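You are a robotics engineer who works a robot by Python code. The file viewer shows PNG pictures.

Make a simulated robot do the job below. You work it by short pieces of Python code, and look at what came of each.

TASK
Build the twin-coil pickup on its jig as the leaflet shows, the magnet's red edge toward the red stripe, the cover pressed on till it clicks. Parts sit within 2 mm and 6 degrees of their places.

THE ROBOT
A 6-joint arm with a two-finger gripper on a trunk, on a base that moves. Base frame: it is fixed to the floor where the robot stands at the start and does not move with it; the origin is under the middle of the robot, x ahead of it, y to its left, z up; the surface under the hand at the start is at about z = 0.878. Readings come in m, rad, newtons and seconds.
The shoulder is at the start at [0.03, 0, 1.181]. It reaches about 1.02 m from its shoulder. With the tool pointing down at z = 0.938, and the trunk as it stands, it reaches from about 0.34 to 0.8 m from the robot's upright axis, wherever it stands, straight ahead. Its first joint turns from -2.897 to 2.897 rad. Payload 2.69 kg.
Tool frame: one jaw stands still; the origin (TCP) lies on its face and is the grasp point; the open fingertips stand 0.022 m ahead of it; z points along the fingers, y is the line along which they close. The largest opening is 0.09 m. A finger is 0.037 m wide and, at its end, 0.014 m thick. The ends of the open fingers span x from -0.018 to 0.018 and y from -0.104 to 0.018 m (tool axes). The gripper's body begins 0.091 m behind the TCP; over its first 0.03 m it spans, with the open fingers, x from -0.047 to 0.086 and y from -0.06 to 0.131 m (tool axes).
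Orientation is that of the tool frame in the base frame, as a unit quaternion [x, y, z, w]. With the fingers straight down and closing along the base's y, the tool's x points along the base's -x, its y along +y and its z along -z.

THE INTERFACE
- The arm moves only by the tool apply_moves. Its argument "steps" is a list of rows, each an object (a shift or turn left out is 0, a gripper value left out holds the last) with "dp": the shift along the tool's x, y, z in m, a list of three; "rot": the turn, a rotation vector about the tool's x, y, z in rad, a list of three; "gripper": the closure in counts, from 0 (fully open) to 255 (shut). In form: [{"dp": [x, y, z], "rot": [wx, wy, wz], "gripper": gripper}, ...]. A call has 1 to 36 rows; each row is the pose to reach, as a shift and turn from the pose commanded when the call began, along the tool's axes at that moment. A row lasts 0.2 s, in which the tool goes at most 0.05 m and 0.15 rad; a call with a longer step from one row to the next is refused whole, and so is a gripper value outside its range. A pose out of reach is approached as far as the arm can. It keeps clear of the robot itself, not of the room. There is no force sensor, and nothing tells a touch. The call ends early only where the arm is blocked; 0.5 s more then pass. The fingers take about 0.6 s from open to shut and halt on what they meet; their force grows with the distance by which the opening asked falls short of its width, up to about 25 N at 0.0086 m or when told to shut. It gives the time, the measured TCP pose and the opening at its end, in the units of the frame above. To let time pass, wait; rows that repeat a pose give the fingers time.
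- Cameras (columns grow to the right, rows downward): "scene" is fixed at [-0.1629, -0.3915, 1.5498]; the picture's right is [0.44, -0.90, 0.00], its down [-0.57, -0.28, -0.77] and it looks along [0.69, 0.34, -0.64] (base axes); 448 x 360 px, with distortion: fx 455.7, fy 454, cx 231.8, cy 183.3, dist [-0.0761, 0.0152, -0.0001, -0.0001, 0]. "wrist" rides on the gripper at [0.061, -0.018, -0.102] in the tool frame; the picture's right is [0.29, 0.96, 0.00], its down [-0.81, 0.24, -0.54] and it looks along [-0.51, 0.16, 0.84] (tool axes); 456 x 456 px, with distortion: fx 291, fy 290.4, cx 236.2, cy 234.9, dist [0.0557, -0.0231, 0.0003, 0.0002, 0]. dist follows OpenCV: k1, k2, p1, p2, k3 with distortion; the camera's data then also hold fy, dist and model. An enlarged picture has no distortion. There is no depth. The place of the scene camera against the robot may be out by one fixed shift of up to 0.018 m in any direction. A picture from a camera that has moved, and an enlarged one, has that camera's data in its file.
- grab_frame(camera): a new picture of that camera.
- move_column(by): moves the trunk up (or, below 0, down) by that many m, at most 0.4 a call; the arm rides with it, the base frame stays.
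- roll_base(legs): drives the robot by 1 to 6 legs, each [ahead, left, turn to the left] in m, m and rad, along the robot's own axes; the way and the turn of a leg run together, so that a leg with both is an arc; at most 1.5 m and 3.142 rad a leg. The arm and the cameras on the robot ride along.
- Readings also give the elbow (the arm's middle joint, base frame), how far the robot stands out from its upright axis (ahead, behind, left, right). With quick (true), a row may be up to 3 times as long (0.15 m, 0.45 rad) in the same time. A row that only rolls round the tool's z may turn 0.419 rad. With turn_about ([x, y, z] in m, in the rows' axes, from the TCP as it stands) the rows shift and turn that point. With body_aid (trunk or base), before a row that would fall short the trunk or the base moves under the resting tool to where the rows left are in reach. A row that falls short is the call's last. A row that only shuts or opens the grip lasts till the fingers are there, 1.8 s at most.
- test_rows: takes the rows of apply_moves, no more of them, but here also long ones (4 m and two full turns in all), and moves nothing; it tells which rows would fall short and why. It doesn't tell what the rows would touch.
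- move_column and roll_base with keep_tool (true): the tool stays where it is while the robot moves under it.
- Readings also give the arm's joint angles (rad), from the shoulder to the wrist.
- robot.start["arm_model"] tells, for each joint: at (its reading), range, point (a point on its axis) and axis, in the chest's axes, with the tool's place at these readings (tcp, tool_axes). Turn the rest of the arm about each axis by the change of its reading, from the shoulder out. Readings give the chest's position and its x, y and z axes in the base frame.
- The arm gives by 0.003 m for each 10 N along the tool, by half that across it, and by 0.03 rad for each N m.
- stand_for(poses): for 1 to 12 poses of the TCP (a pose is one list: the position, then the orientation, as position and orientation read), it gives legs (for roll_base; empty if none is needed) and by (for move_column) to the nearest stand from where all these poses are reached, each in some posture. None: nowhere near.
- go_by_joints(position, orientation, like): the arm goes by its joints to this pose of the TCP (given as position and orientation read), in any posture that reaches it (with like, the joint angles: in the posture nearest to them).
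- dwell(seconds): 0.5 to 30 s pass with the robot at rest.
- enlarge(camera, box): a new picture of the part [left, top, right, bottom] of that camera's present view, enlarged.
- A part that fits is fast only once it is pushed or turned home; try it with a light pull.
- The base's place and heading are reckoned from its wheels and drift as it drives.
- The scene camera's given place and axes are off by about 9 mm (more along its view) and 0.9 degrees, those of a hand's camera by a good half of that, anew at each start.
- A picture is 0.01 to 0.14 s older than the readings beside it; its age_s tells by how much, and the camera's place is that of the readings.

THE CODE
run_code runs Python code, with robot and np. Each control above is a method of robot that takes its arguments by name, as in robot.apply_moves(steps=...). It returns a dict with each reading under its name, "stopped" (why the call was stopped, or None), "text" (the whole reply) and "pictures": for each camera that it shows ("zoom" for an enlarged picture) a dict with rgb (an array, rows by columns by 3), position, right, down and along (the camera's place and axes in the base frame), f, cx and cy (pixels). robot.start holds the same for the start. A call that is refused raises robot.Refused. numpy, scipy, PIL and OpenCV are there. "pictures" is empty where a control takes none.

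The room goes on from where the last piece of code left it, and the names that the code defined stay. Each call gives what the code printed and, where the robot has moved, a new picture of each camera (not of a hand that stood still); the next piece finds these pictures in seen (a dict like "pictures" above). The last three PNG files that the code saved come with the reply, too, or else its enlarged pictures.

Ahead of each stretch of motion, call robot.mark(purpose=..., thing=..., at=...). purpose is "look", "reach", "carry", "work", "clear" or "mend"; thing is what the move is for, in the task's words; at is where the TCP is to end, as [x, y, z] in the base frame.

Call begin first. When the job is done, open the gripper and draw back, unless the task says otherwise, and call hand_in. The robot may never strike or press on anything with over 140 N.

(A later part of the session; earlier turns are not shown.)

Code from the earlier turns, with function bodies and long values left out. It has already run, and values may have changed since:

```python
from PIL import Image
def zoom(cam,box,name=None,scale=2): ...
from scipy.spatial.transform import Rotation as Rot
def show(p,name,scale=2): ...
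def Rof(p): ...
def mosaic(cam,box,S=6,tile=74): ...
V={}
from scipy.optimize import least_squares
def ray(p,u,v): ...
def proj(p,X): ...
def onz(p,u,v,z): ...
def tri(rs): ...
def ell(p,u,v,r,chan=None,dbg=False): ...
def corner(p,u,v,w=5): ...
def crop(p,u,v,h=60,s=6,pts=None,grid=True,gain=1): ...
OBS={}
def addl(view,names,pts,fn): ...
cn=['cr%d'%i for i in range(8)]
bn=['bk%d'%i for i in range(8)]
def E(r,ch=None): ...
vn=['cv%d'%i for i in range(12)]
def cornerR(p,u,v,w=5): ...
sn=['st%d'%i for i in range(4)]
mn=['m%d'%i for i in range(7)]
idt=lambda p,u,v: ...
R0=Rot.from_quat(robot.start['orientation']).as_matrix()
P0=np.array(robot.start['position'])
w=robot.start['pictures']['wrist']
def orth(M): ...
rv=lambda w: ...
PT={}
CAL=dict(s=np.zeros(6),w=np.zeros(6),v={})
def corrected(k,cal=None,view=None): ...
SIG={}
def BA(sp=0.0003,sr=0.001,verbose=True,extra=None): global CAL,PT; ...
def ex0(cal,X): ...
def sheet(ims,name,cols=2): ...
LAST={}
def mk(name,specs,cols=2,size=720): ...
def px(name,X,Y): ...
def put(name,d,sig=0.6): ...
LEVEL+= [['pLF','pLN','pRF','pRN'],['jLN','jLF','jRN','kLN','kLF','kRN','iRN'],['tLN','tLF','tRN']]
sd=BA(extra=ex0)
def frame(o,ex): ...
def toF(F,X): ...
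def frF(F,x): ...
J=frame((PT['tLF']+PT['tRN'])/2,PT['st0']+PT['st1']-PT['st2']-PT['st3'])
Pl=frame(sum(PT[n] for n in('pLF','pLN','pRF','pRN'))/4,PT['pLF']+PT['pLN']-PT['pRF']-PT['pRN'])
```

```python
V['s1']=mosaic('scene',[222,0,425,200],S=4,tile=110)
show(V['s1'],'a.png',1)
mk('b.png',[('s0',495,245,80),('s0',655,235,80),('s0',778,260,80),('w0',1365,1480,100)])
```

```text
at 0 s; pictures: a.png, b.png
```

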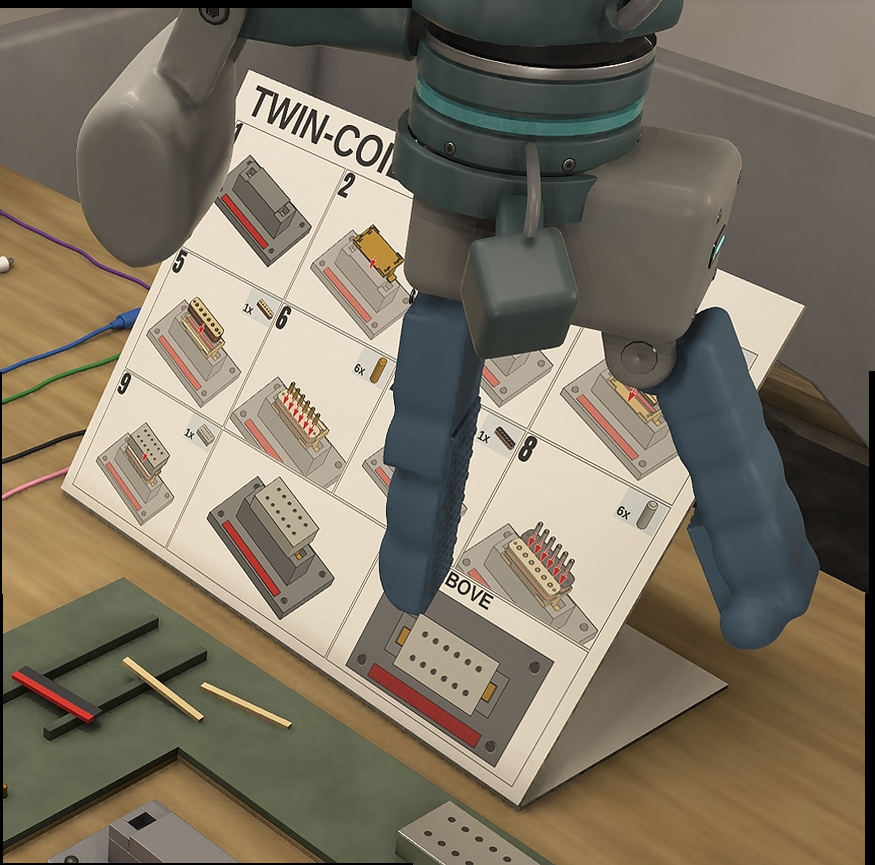

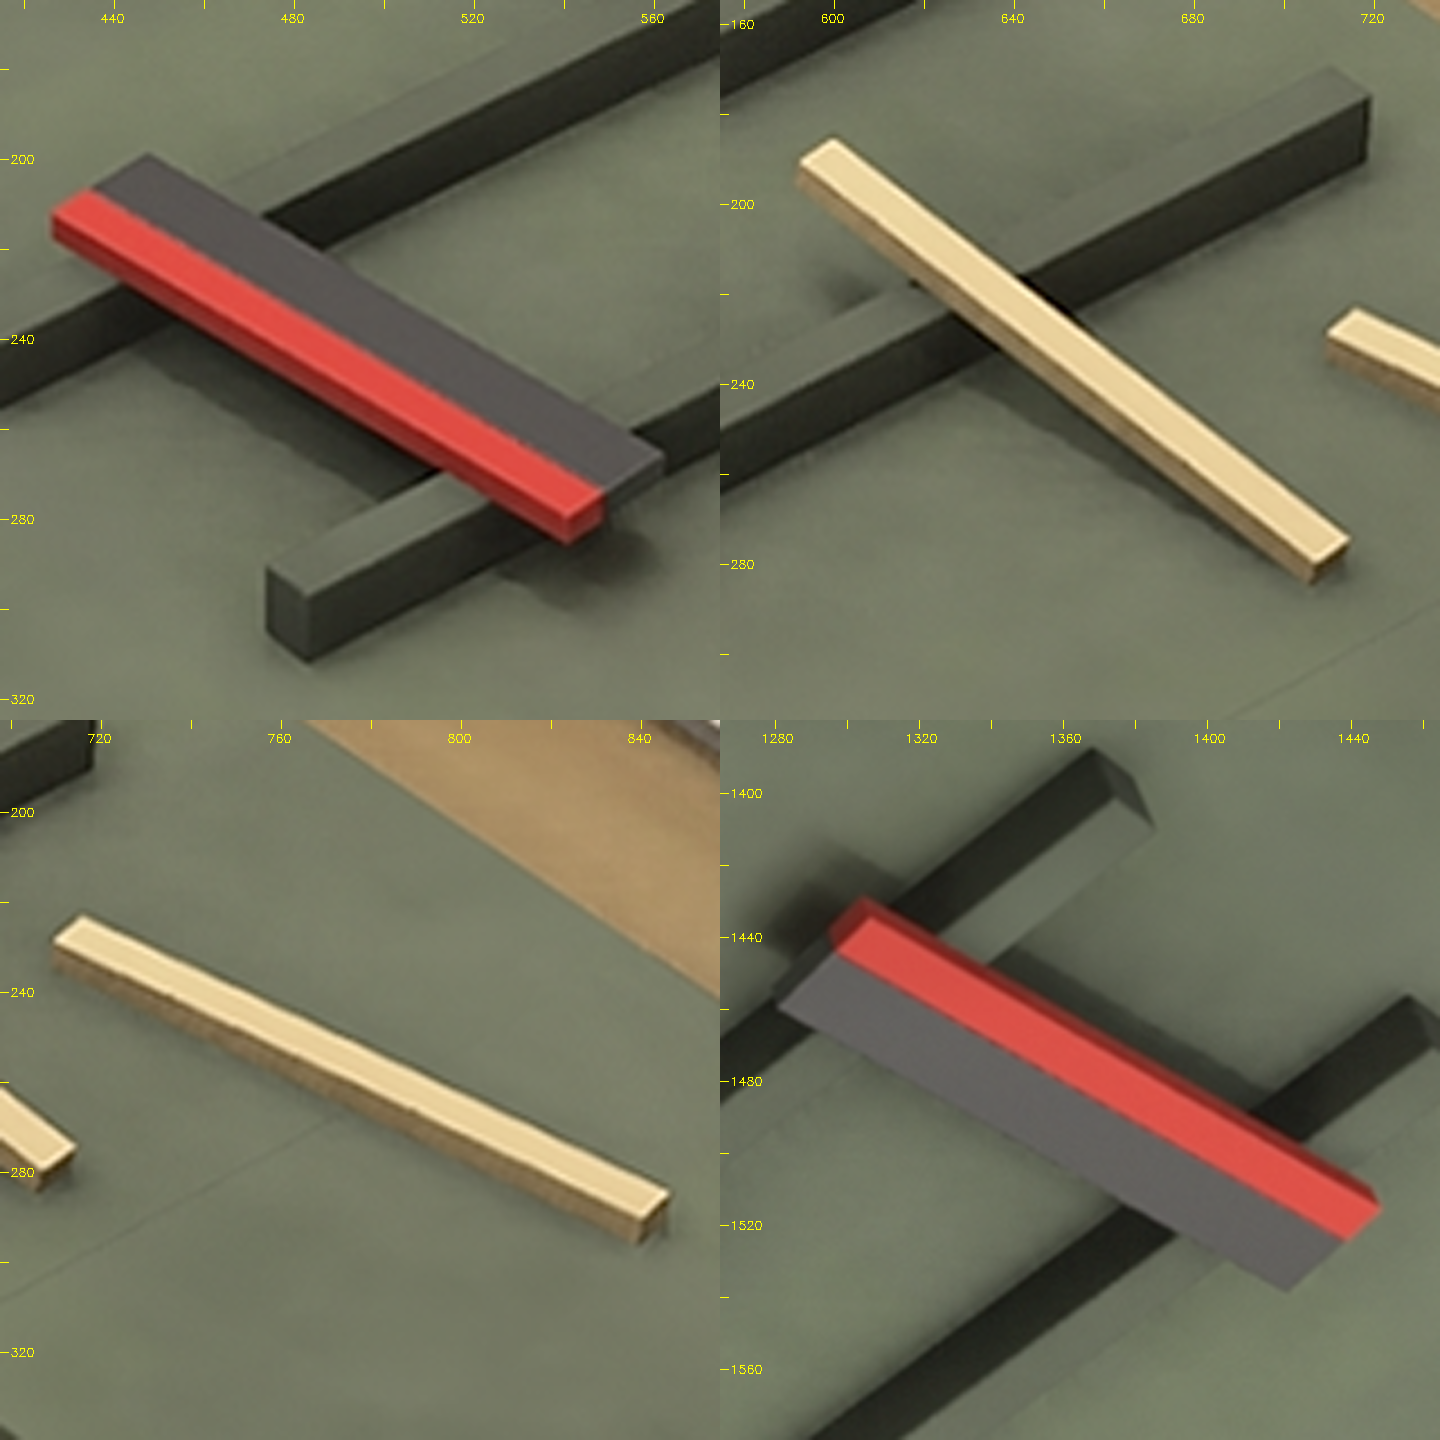

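```python
put('b.png',dict(gmLN=[(52,215),(1382,1209)],gmLF=[(148,152),(1287,1292)],gmRN=[(567,516),(871,916)],gmRF=[(665,455),(778,1005)],gmLm=[(91,188),(1347,1241)],gmRm=[(603,492),(836,951)],
   raR=[(306,594),(1111,798)],raRl=[(266,568),(1155,828)],raRb=[(307,662),(1094,748)]))
put('b.png',dict(aLN=(799,161),aLF=(834,138),aRN=(1314,563),aRF=(1350,539),aRNb=(1313,584),cLN=(53,939),cLF=(81,915),cRN=(641,1218),cRF=(670,1193),cRNb=(640,1243)))
sd=BA(extra=ex0,verbose=False)
J=frame((PT['tLF']+PT['tRN'])/2,PT['st0']+PT['st1']-PT['st2']-PT['st3'])
for n in 'gmLN gmLF gmRN gmRF gmLm raR raRl raRb m0 m1 m2 m3 m4 m5 m6 cv0 cv5 cv6 cv11 bk0 bk7 cr0 cr7 pLN pRF'.split(): print(n,np.round(toF(J,PT[n])*1e3,1))
zm=PT['m1'][2]; S=corrected('s0')
for n,z in (('cLN',3),('cLF',3),('cRN',3),('cRF',3),('cRNb',0),('aRN',3),('aRF',3),('aRNb',0),('aLN',13),('aLF',13)): print(n,np.round(toF(J,onz(S,*OBS[('s0',n)],zm+z/1e3))*1e3,1))
S1=corrected('s1'); zt=zm-0.008
br=onz(S1,522,806,zt); bl=onz(S1,62,492,zt); bk=onz(S1,727,686,zt)
print('leaflet',toF(J,br),toF(J,bl),toF(J,bk))
e=(bl-br)/np.linalg.norm(bl-br)
for b_,uv in ((br,(804,306)),(bl,(247,70))):
    o,d=ray(S1,*uv); t=((b_-o)@e)/(d@e); print('top',toF(J,o+t*d))
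# hand outline points on the tool's x=0 plane
for nm,uv in dict(blob_bottom=(140,265),blob_left=(78,160),blob_right=(238,120),hinge=(640,357),fixtip=(418,614),movtip=(752,648)).items():
    o,d=ray(S1,*uv)
    for x in (0,0.018):
        t=((P0+R0[:,0]*x-o)@R0[:,0])/(d@R0[:,0]); print(nm,np.round(R0.T@(o+t*d-P0)*1e3,1),end=' ')
    print()
```

```text
gmLN [199.2 -39.9 -19.1]
gmLF [200.4 -51.9 -18.7]
gmRN [136.8 -46.8 -18.2]
gmRF [138.2 -59.  -18.3]
gmLm [198.7 -43.9 -17.8]
raR [146.5 -26.  -22.6]
raRl [151.8 -25.6 -22.6]
raRb [146.3 -25.6 -29.5]
m0 [246.5 105.1 -30.5]
m1 [ 95.2 105.3 -30.5]
m2 [-95.8 105.4 -30.5]
m3 [-245.9  105.5  -30.5]
m4 [-246.3 -171.4  -30.5]
m5 [-95.4 -80.8 -30.5]
m6 [ 96.  -81.  -30.5]
cv0 [ -56.6 -121.5  -14. ]
cv5 [-106.1 -119.9  -14. ]
cv6 [ -57.3 -140.1  -14. ]
cv11 [-106.7 -138.4  -14. ]
bk0 [-146.6 -135.1  -19.5]
bk7 [-208.6 -139.2  -19.5]
cr0 [-135.7  -54.9  -19.3]
cr7 [-195.1  -72.6  -19.3]
pLN [-154.2   10.2  -13.8]
pRF [-222.8  -28.   -13.8]
cLN [ 128.  -128.7  -27.5]
cLF [ 129.  -133.1  -27.5]
cRN [  66.8 -141.3  -27.5]
cRF [  67.6 -145.7  -27.5]
cRNb [  66.8 -141.6  -30.5]
aRN [ 104.5 -105.1  -27.5]
aRF [ 105.  -109.9  -27.5]
aRNb [ 105.  -105.7  -30.5]
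aLN [166.8 -99.6 -17.5]
aLF [ 167.5 -104.4  -17.5]
leaflet [-0.059  -0.2043 -0.0385] [ 0.3629 -0.2167 -0.0385] [-0.0669 -0.3921 -0.0385]
top [-0.0634 -0.3537  0.2247]
top [ 0.3586 -0.3657  0.2265]
blob_bottom [ -0.  109.3 -76.4] blob_bottom [ 18.  101.7 -85.3] 
blob_left [  -0.   132.5 -107. ] blob_left [  18.   124.  -114.9] 
blob_right [  -0.    79.3 -129.3] blob_right [  18.    72.7 -136.4] 
hinge [ -0.  -52.1 -82.1] hinge [ 18.  -54.1 -90.8] 
fixtip [-0.   0.1 27.3] fixtip [18.  -3.7 14.7] 
movtip [  -0.  -106.4    6. ] movtip [  18.  -106.6   -5.8]
at 0 s; pictures: none, as the robot has not moved
```

```python
from scipy.spatial.transform import Slerp
from scipy.interpolate import PchipInterpolator
CMD=dict(p=np.array([0.346,-0.2916,1.228]),R=np.diag([-1.,1,-1]),g=0)
LOG=[]
def toolR(F,yaw=0.,pitch=0.,roll=0.):
    """fixed jaw on the +y side of frame F, hand camera on its -x side"""
    return F[1]@rv([0,0,yaw])@np.diag([-1.,1,-1])@rv([0,pitch,0])@rv([roll,0,0])
def cnt(w): return int(np.clip(round(255*(1-w/0.09)),0,255))
def rows_for(way,v=0.035,w=0.13,nmin=2,rr=0.03):
    """way: list of (p,R,g); corners rounded, eased at both ends"""
    Ps=[CMD['p']]+[np.array(a[0],float) for a in way]; Rs=[CMD['R']]
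    Gs=[CMD['g']]
    for a in way:
        Rs.append(a[1] if len(a)>1 and a[1] is not None else Rs[-1]); Gs.append(a[2] if len(a)>2 and a[2] is not None else Gs[-1])
    RV=[Rot.from_matrix(CMD['R'].T@R).as_rotvec() for R in Rs]
    d=[max(np.linalg.norm(Ps[i+1]-Ps[i])/(way[i][3] if len(way[i])>3 else v),np.linalg.norm(RV[i+1]-RV[i])/w,1e-3) for i in range(len(way))]
    s=np.r_[0,np.cumsum(d)]
    Y=np.c_[np.array(Ps),np.array(RV),Gs]
    f=PchipInterpolator(s,Y,axis=0) if len(way)>1 else (lambda t: Y[0]+np.outer(t/s[-1],Y[1]-Y[0]))
    n=max(nmin,int(np.ceil(s[-1]*1.25)))
    while True:
        t=np.arange(1,n+1)/n; e=0.4*t+0.6*(3*t**2-2*t**3); Q=f(e*s[-1]); D=np.diff(np.r_[Y[:1],Q],axis=0)
        if np.linalg.norm(D[:,:3],axis=1).max()<0.048 and np.linalg.norm(D[:,3:6],axis=1).max()<0.146: break
        n+=1
    rows=[dict(dp=[float(x) for x in CMD['R'].T@(q[:3]-CMD['p'])],rot=[float(x) for x in q[3:6]],gripper=int(round(q[6]))) for q in Q]
    return rows,(Ps[-1],Rs[-1],Gs[-1])
def go(way,test=False,**k):
    rows,end=rows_for(way,**k)
    if test: print(len(rows),robot.test_rows(steps=rows)['text']); return
    r=robot.apply_moves(steps=rows); CMD.update(p=end[0],R=end[1],g=end[2]); after(r,len(rows)); return r
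def after(r,n=0):
    global RD
    RD=r; Rm=Rot.from_quat(r['orientation']).as_matrix(); LOG.append((r['time'],CMD['p'].copy(),CMD['R'].copy(),np.array(r['position']),Rm,r['gripper_width']))
    print('rows',n,'t',r['time'],'stopped',r['stopped'],'pos',r['position'],'pos-cmd mm',np.round((np.array(r['position'])-CMD['p'])*1e3,1),'rot mrad',np.round(Rot.from_matrix(Rm@CMD['R'].T).as_rotvec()*1e3,1),'width',r['gripper_width'])
def grip(c,n=1):
    r=robot.apply_moves(steps=[dict(gripper=int(c))]*n); CMD['g']=int(c); after(r,n); return r
def wsnap(k,box,S=6,tile=76):
    V[k]=mosaic('wrist',box,S,tile); V[k]['tcp']=np.array(RD['position']); V[k]['quat']=RD['orientation']; V[k]['cmd']=(CMD['p'].copy(),CMD['R'].copy()); V[k]['width']=RD['gripper_width']; return V[k]
Pl=frame(sum(PT[n] for n in('pLF','pLN','pRF','pRN'))/4,PT['pLF']+PT['pLN']-PT['pRF']-PT['pRN'])
tgt=frF(Pl,[0,0.024,0.075]); print(tgt)
way=[(tgt,toolR(Pl),cnt(0.047))]
go(way,test=True)
robot.mark(purpose='reach',thing='base plate',at=[float(x) for x in tgt])
r=go(way); print(r['text'])
```

```text
[ 0.3962 -0.3325  0.9796]
12 every row is in reach
rows 12 t 4.2 stopped None pos [0.3966, -0.3312, 0.9793] pos-cmd mm [ 0.4  1.3 -0.3] rot mrad [-2.2  3.3 -2.2] width 0.0473
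time: 4.2
position: [0.3966, -0.3312, 0.9793]
orientation: [-0.548, 0.836, 0.0, -0.002]
gripper_width: 0.0473
joint angles: [0.733, 0.552, 0.0, 1.99, -0.005, 0.599, -1.89]
elbow: [0.211, -0.1658, 1.5057]
joints allow a turn about the tool's z of: [4.887, -1.047]
trunk travel left (down, up): [-0.25, 0.29]
robot x, y, heading: [-0.0012, 0.0024, 0.001]
stands out: [0.463, 0.27, 0.27, 0.418]
chest position: [0.002, -0.0022, 1.1811]
chest axes: [[1.0, 0.0, -0.0023], [0.0, 1.0, 0.0017], [0.0023, -0.0017, 1.0]]
at 4 s; pictures: scene, wrist
```

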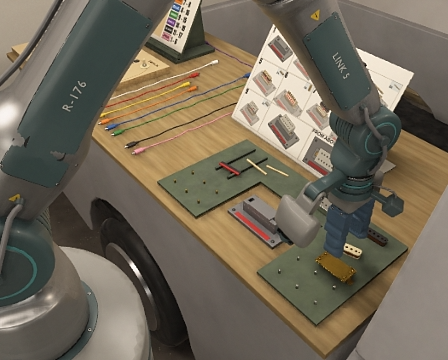

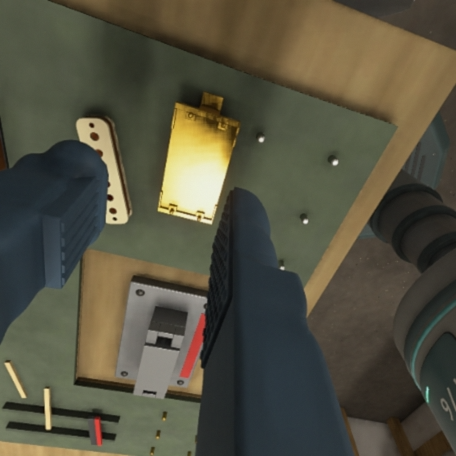

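```python
wsnap('w1',[0,70,410,456])
V['s2']=mosaic('scene',[300,185,400,290])
show(V['w1'],'a.png',0.7); show(V['s2'],'b.png',2)
p=zoom('scene',[290,40,365,100],'c.png')
print(V['w1']['rgb'].shape,V['w1']['cx'],V['w1']['cy'])
Rm=Rot.from_quat(RD['orientation']).as_matrix(); print(Rm.T@(V['w1']['position']-RD['position'])); print(Rof(V['w1'])@Rm)
```

```text
(2320, 2432, 3) 1383.7474553268491 1015.8003414911782
[ 0.0606 -0.0177 -0.1025]
[[ 0.2879  0.9576 -0.0005]
 [-0.8086  0.2427 -0.5359]
 [-0.513   0.1548  0.8443]]
at 4 s; pictures: a.png, b.png, c.png
```

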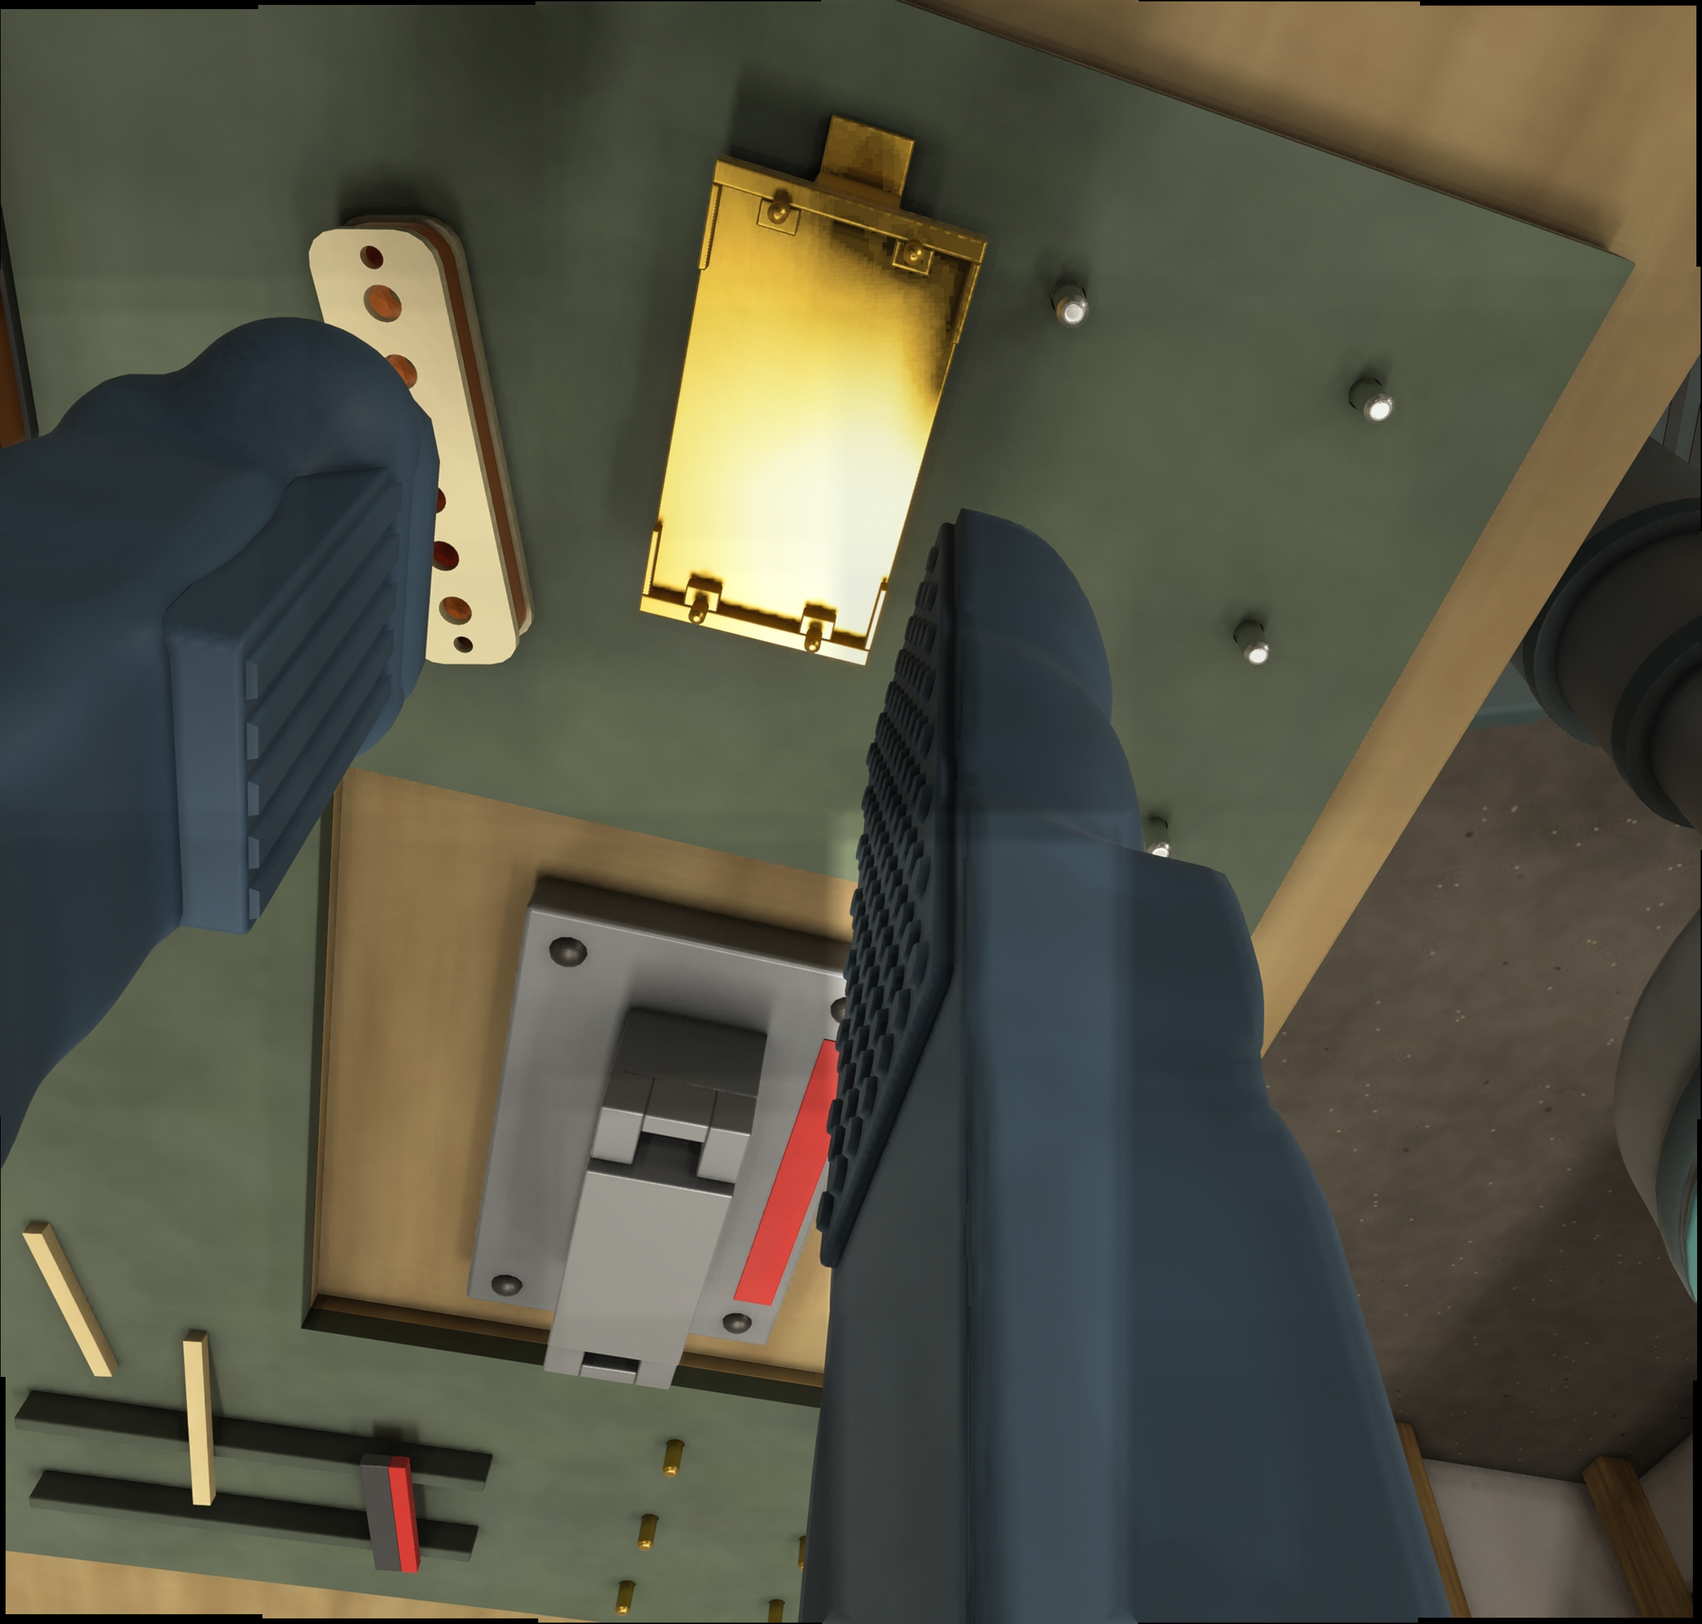

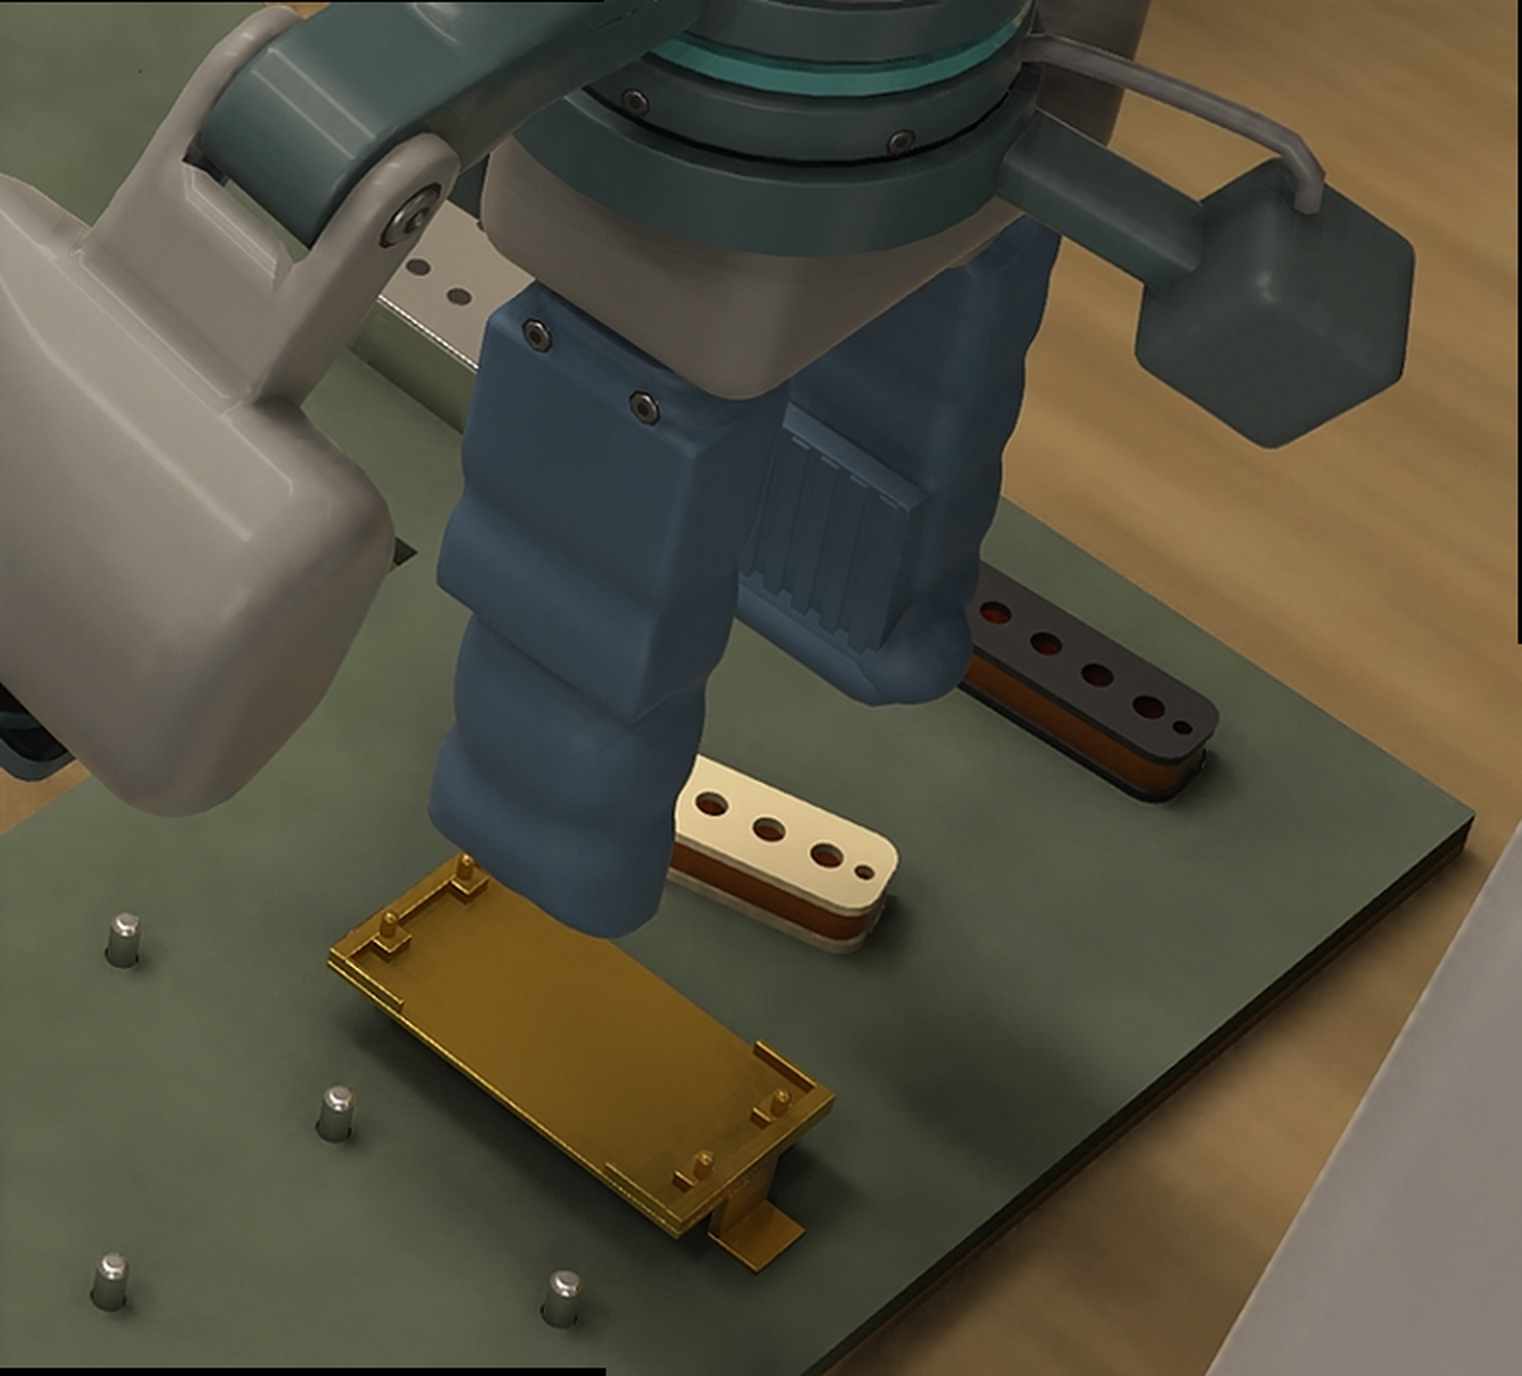

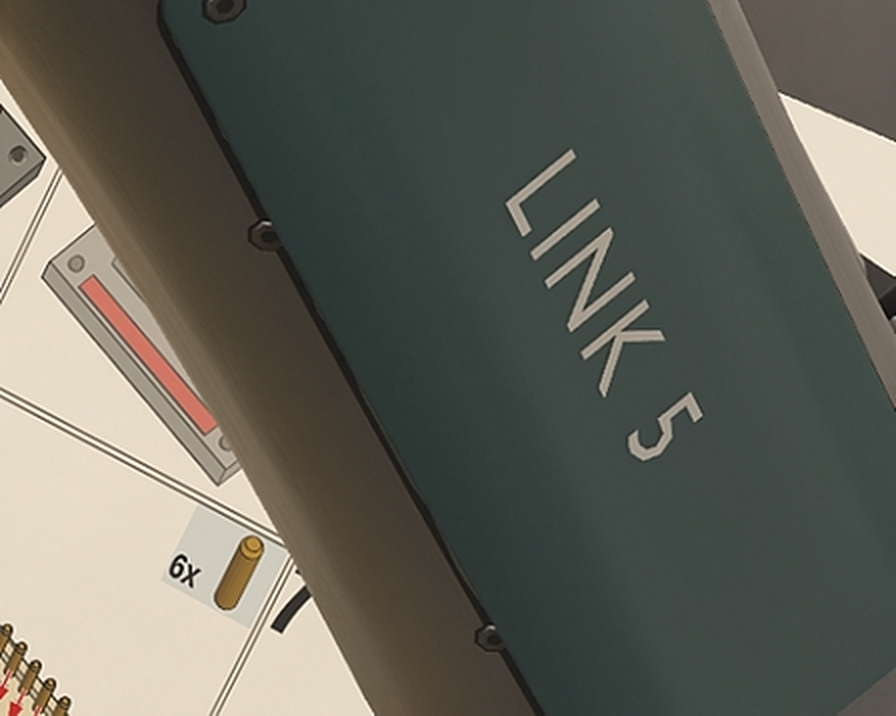

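```python
k=1/0.7
mk('a.png',[('w1',780*k,175*k,120),('w1',940*k,205*k,120),('w1',755*k,625*k,180),('w1',670*k,1150*k,130)])
mk('b.png',[('w1',660*k,1340*k,180),('w1',70*k,1300*k,125),('w1',200*k,1415*k,140),('w1',430*k,1505*k,110)])
```

```text
at 4 s; pictures: a.png, b.png
```

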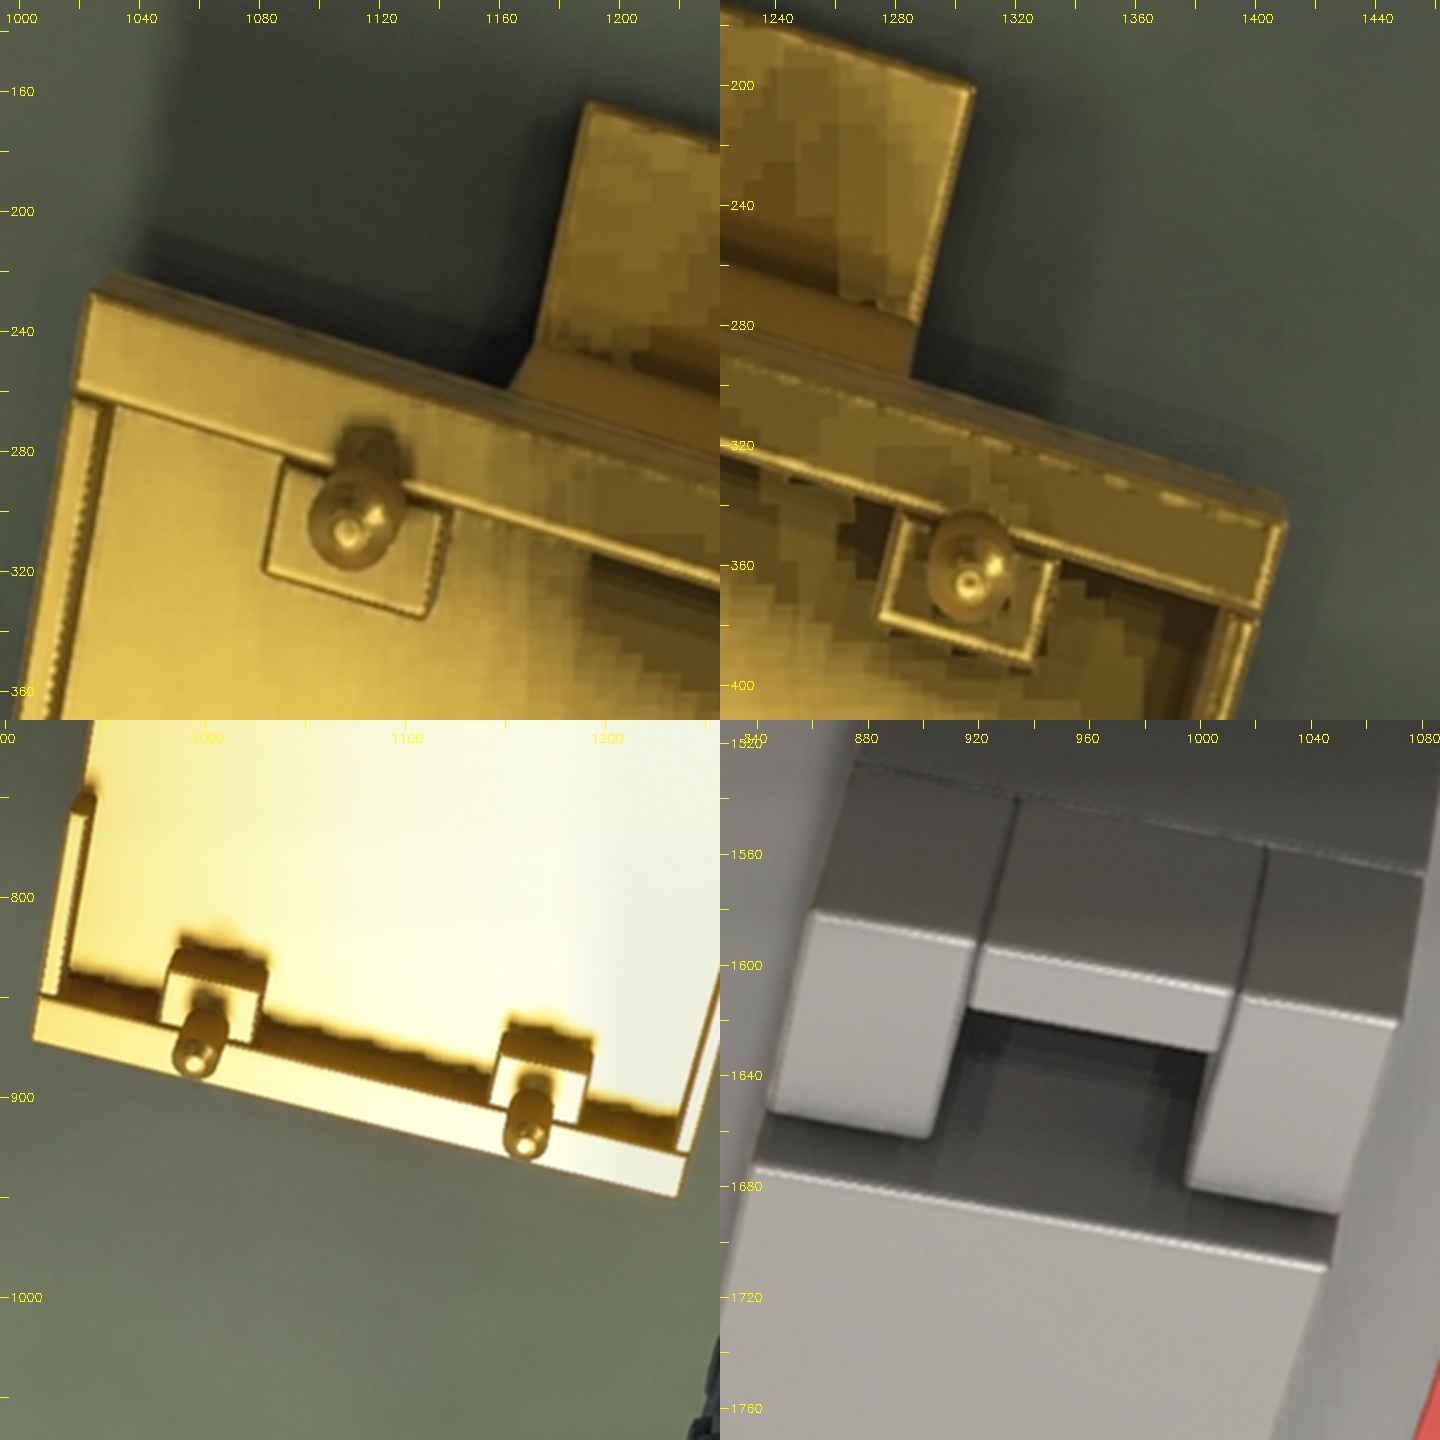

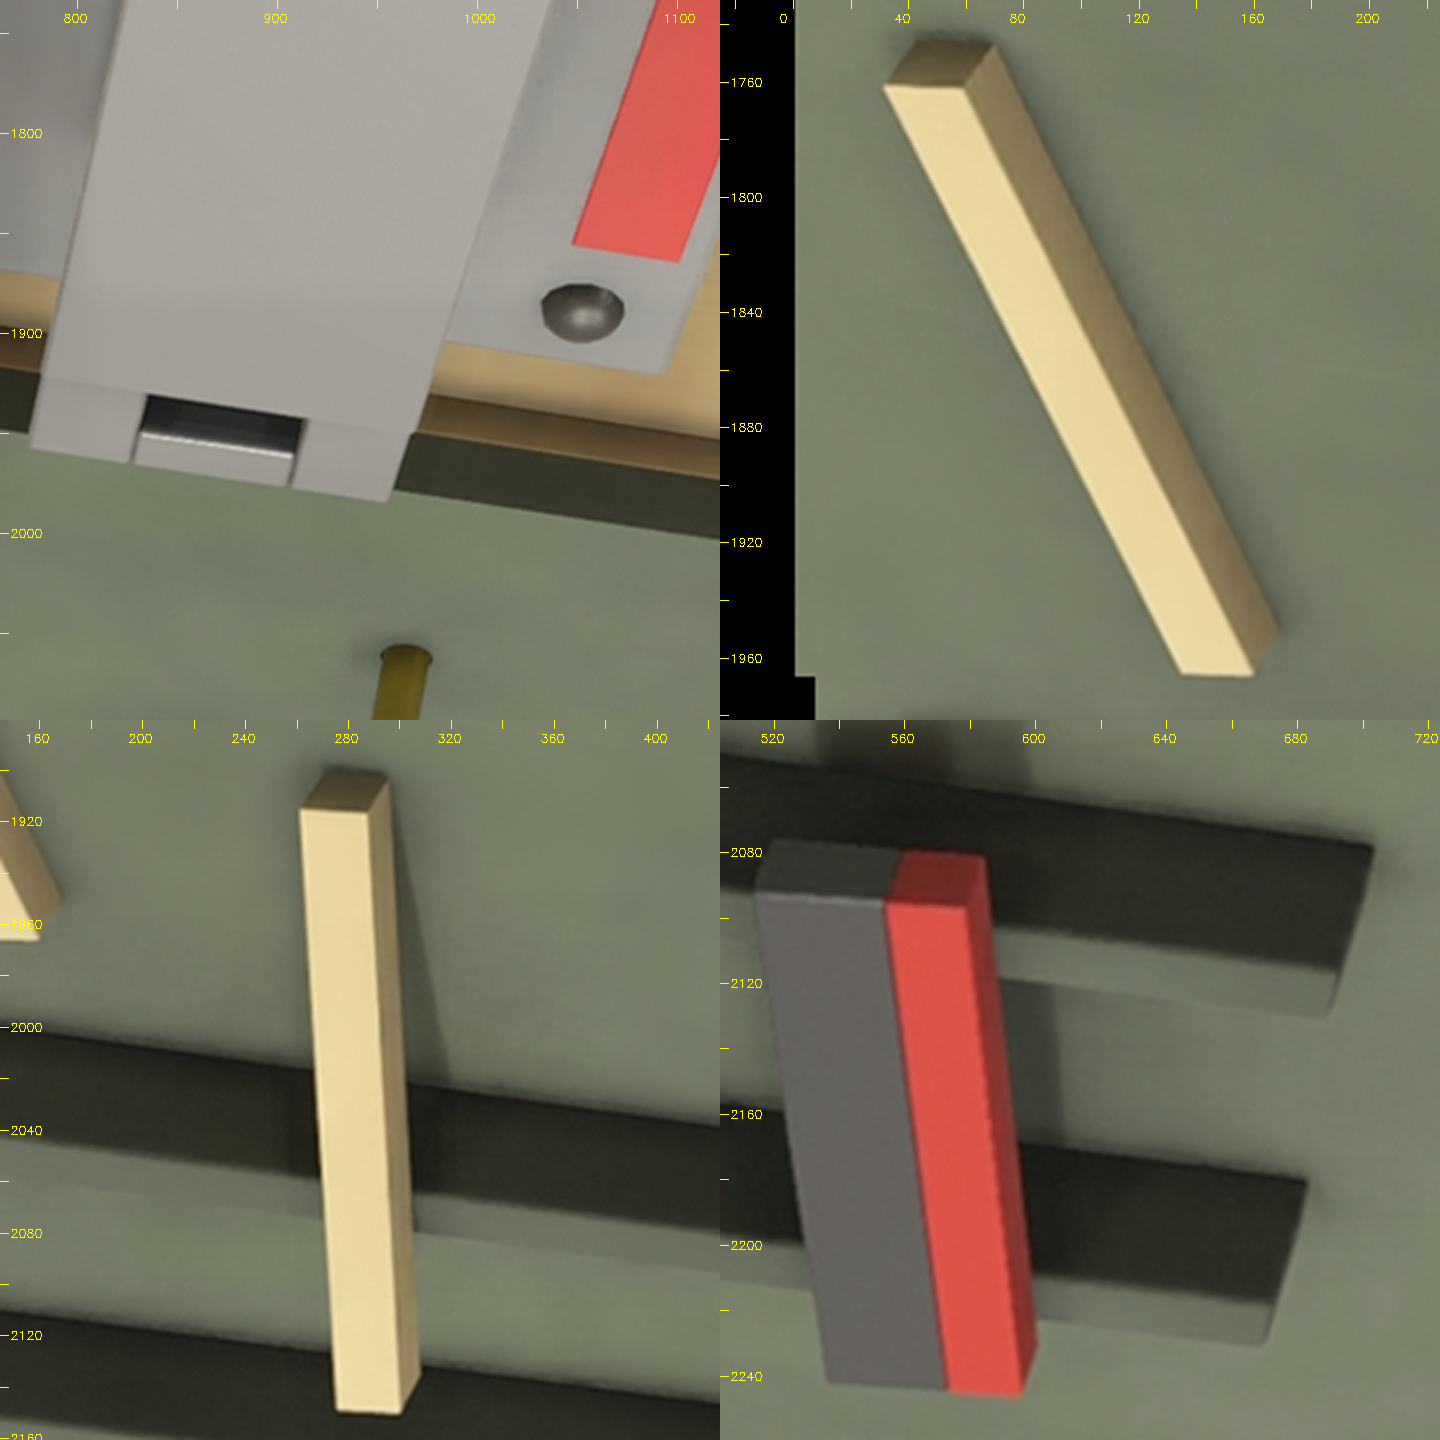

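```python
put('a.png',dict(pRF=(88,292),pRN=(1288,522),fRF=(587,101),fRN=(977,89),pLF=(32,1039),pLN=(677,1198),gRF=(349,530),gRN=(969,584),gLF=(194,1062),gLN=(525,1146),
   jRF=(812,912),jRN=(1403,1024),tRF=(751,1167),tRN=(1332,1269),kRF=(965,1008),kRN=(1217,1053),iRF=(931,1139),iRN=(1184,1186)),sig=1.0)
put('b.png',dict(jLF=(29,447),jLN=(389,503),tLN=(415,433),kLF=(140,431),kLN=(296,454),
   cRF=(883,86),cRN=(964,88),cRNb=(995,44),cLF=(1181,674),cLN=(1254,677),aRF=(300,809),aRN=(368,812),aRNb=(388,777),aLF=(336,1411),aLN=(402,1414),
   gmRF=(754,895),gmRN=(967,907),gmRm=(886,903),gmLF=(827,1382),gmLN=(1023,1396),gmLm=(948,1391),raR=(1340,969),raRl=(1329,1019),raRb=(1374,846)),sig=0.8)
k=1/0.7
addl('w1',['cr7','cr0'],[(371*k,257*k),(463*k,644*k)],E(14,2)); addl('w1',['cr6','cr1'],[(382*k,302*k),(455*k,609*k)],E(24,2))
addl('w1',['st0','st1','st2'],[(771*k,1305*k),(734*k,1299*k),(823*k,1040*k)],cornerR)
addl('w1',['m3','m6'],[(1636*k,263*k),(301*k,1328*k)],idt)
for n in ['tRF','jRF','kRF','iRF']: pass
LEVEL[-2]+=['jRF','kRF','iRF']; LEVEL[-1]+=['tRF']
sd=BA(sp=0.0007,sr=0.002)
J=frame((PT['tLF']+PT['tRN']+PT['tLN']+PT['tRF'])/4,PT['st0']+PT['st1']-PT['st2']-PT['st3'])
print(J[0],np.degrees(np.arctan2(J[1][1,0],J[1][0,0])),sd['tRN'])
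for n in 'jLN jLF jRN jRF tLN tLF tRN tRF kLN kLF kRN kRF iRN iRF st0 st2 m1 gmLN gmLF gmRN gmRF aLN aLF aRN aRF aRNb cLN cLF cRN cRF cRNb'.split(): print(n,np.round(toF(J,PT[n])*1e3,1))
mk('a.png',[('s2',425,280,90,None,1.8),('w1',330,1100,300,None,1.8),('s2',275,410,90,None,1.8),('w1',480,720,300,None,1.8)])
```

```text
cost 38.4943685733085 n 491
scene [ 0.0023 -0.0027 -0.0142 -0.0056  0.0066 -0.012 ] [0.0038 0.0033 0.0037 0.0013 0.005  0.0042]
wrist [ 0.0065 -0.0028 -0.0004  0.0049  0.0081  0.0041] [0.0012 0.0023 0.0033 0.0017 0.0038 0.0055]
w0 [ 0.04  0.18 -0.16  1.36  0.48  0.07]
w1 [-0.02 -0.16  0.13 -0.31 -0.84 -0.11]
s0 rms 0.40 []
w0 rms 0.40 [('pRN', np.float64(1.5))]
w1 rms 0.46 []
[ 0.4803 -0.1618  0.9203] 66.06536568328723 [0.0012 0.0011 0.0041]
jLN [47.8 14.8 -3.1]
jLF [ 48.  -14.9  -3.1]
jRN [-47.8  14.8  -3.1]
jRF [-47.9 -15.   -3.1]
tLN [31.7 14.8  0. ]
tLF [ 31.9 -14.6  -0. ]
tRN [-31.9  14.8   0. ]
tRF [-31.8 -15.   -0. ]
kLN [43.1  6.3 -3.1]
kLF [43.3 -6.5 -3.1]
kRN [-43.1   6.2  -3.1]
kRF [-42.8  -6.5  -3.1]
iRN [-32.1   6.6  -3.1]
iRF [-32.2  -6.6  -3.1]
st0 [ 50.4  36.9 -29.8]
st2 [-49.9  26.9 -29.9]
m1 [ 94.9 105.1 -30.2]
gmLN [198.5 -39.6 -19.1]
gmLF [200.1 -51.8 -19.1]
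gmRN [137.  -47.  -19.2]
gmRF [138.1 -59.  -18.8]
aLN [163.8 -96.9 -15.2]
aLF [ 164.4 -101.6  -15.1]
aRN [ 103.8 -104.2  -27.3]
aRF [ 103.9 -108.6  -26.9]
aRNb [ 103.7 -104.1  -29.9]
cLN [ 126.7 -127.2  -26.8]
cLF [ 127.9 -131.7  -26.9]
cRN [  66.1 -140.1  -27. ]
cRF [  66.9 -144.4  -26.8]
cRNb [  65.9 -140.   -29.8]
at 4 s; pictures: a.png
```

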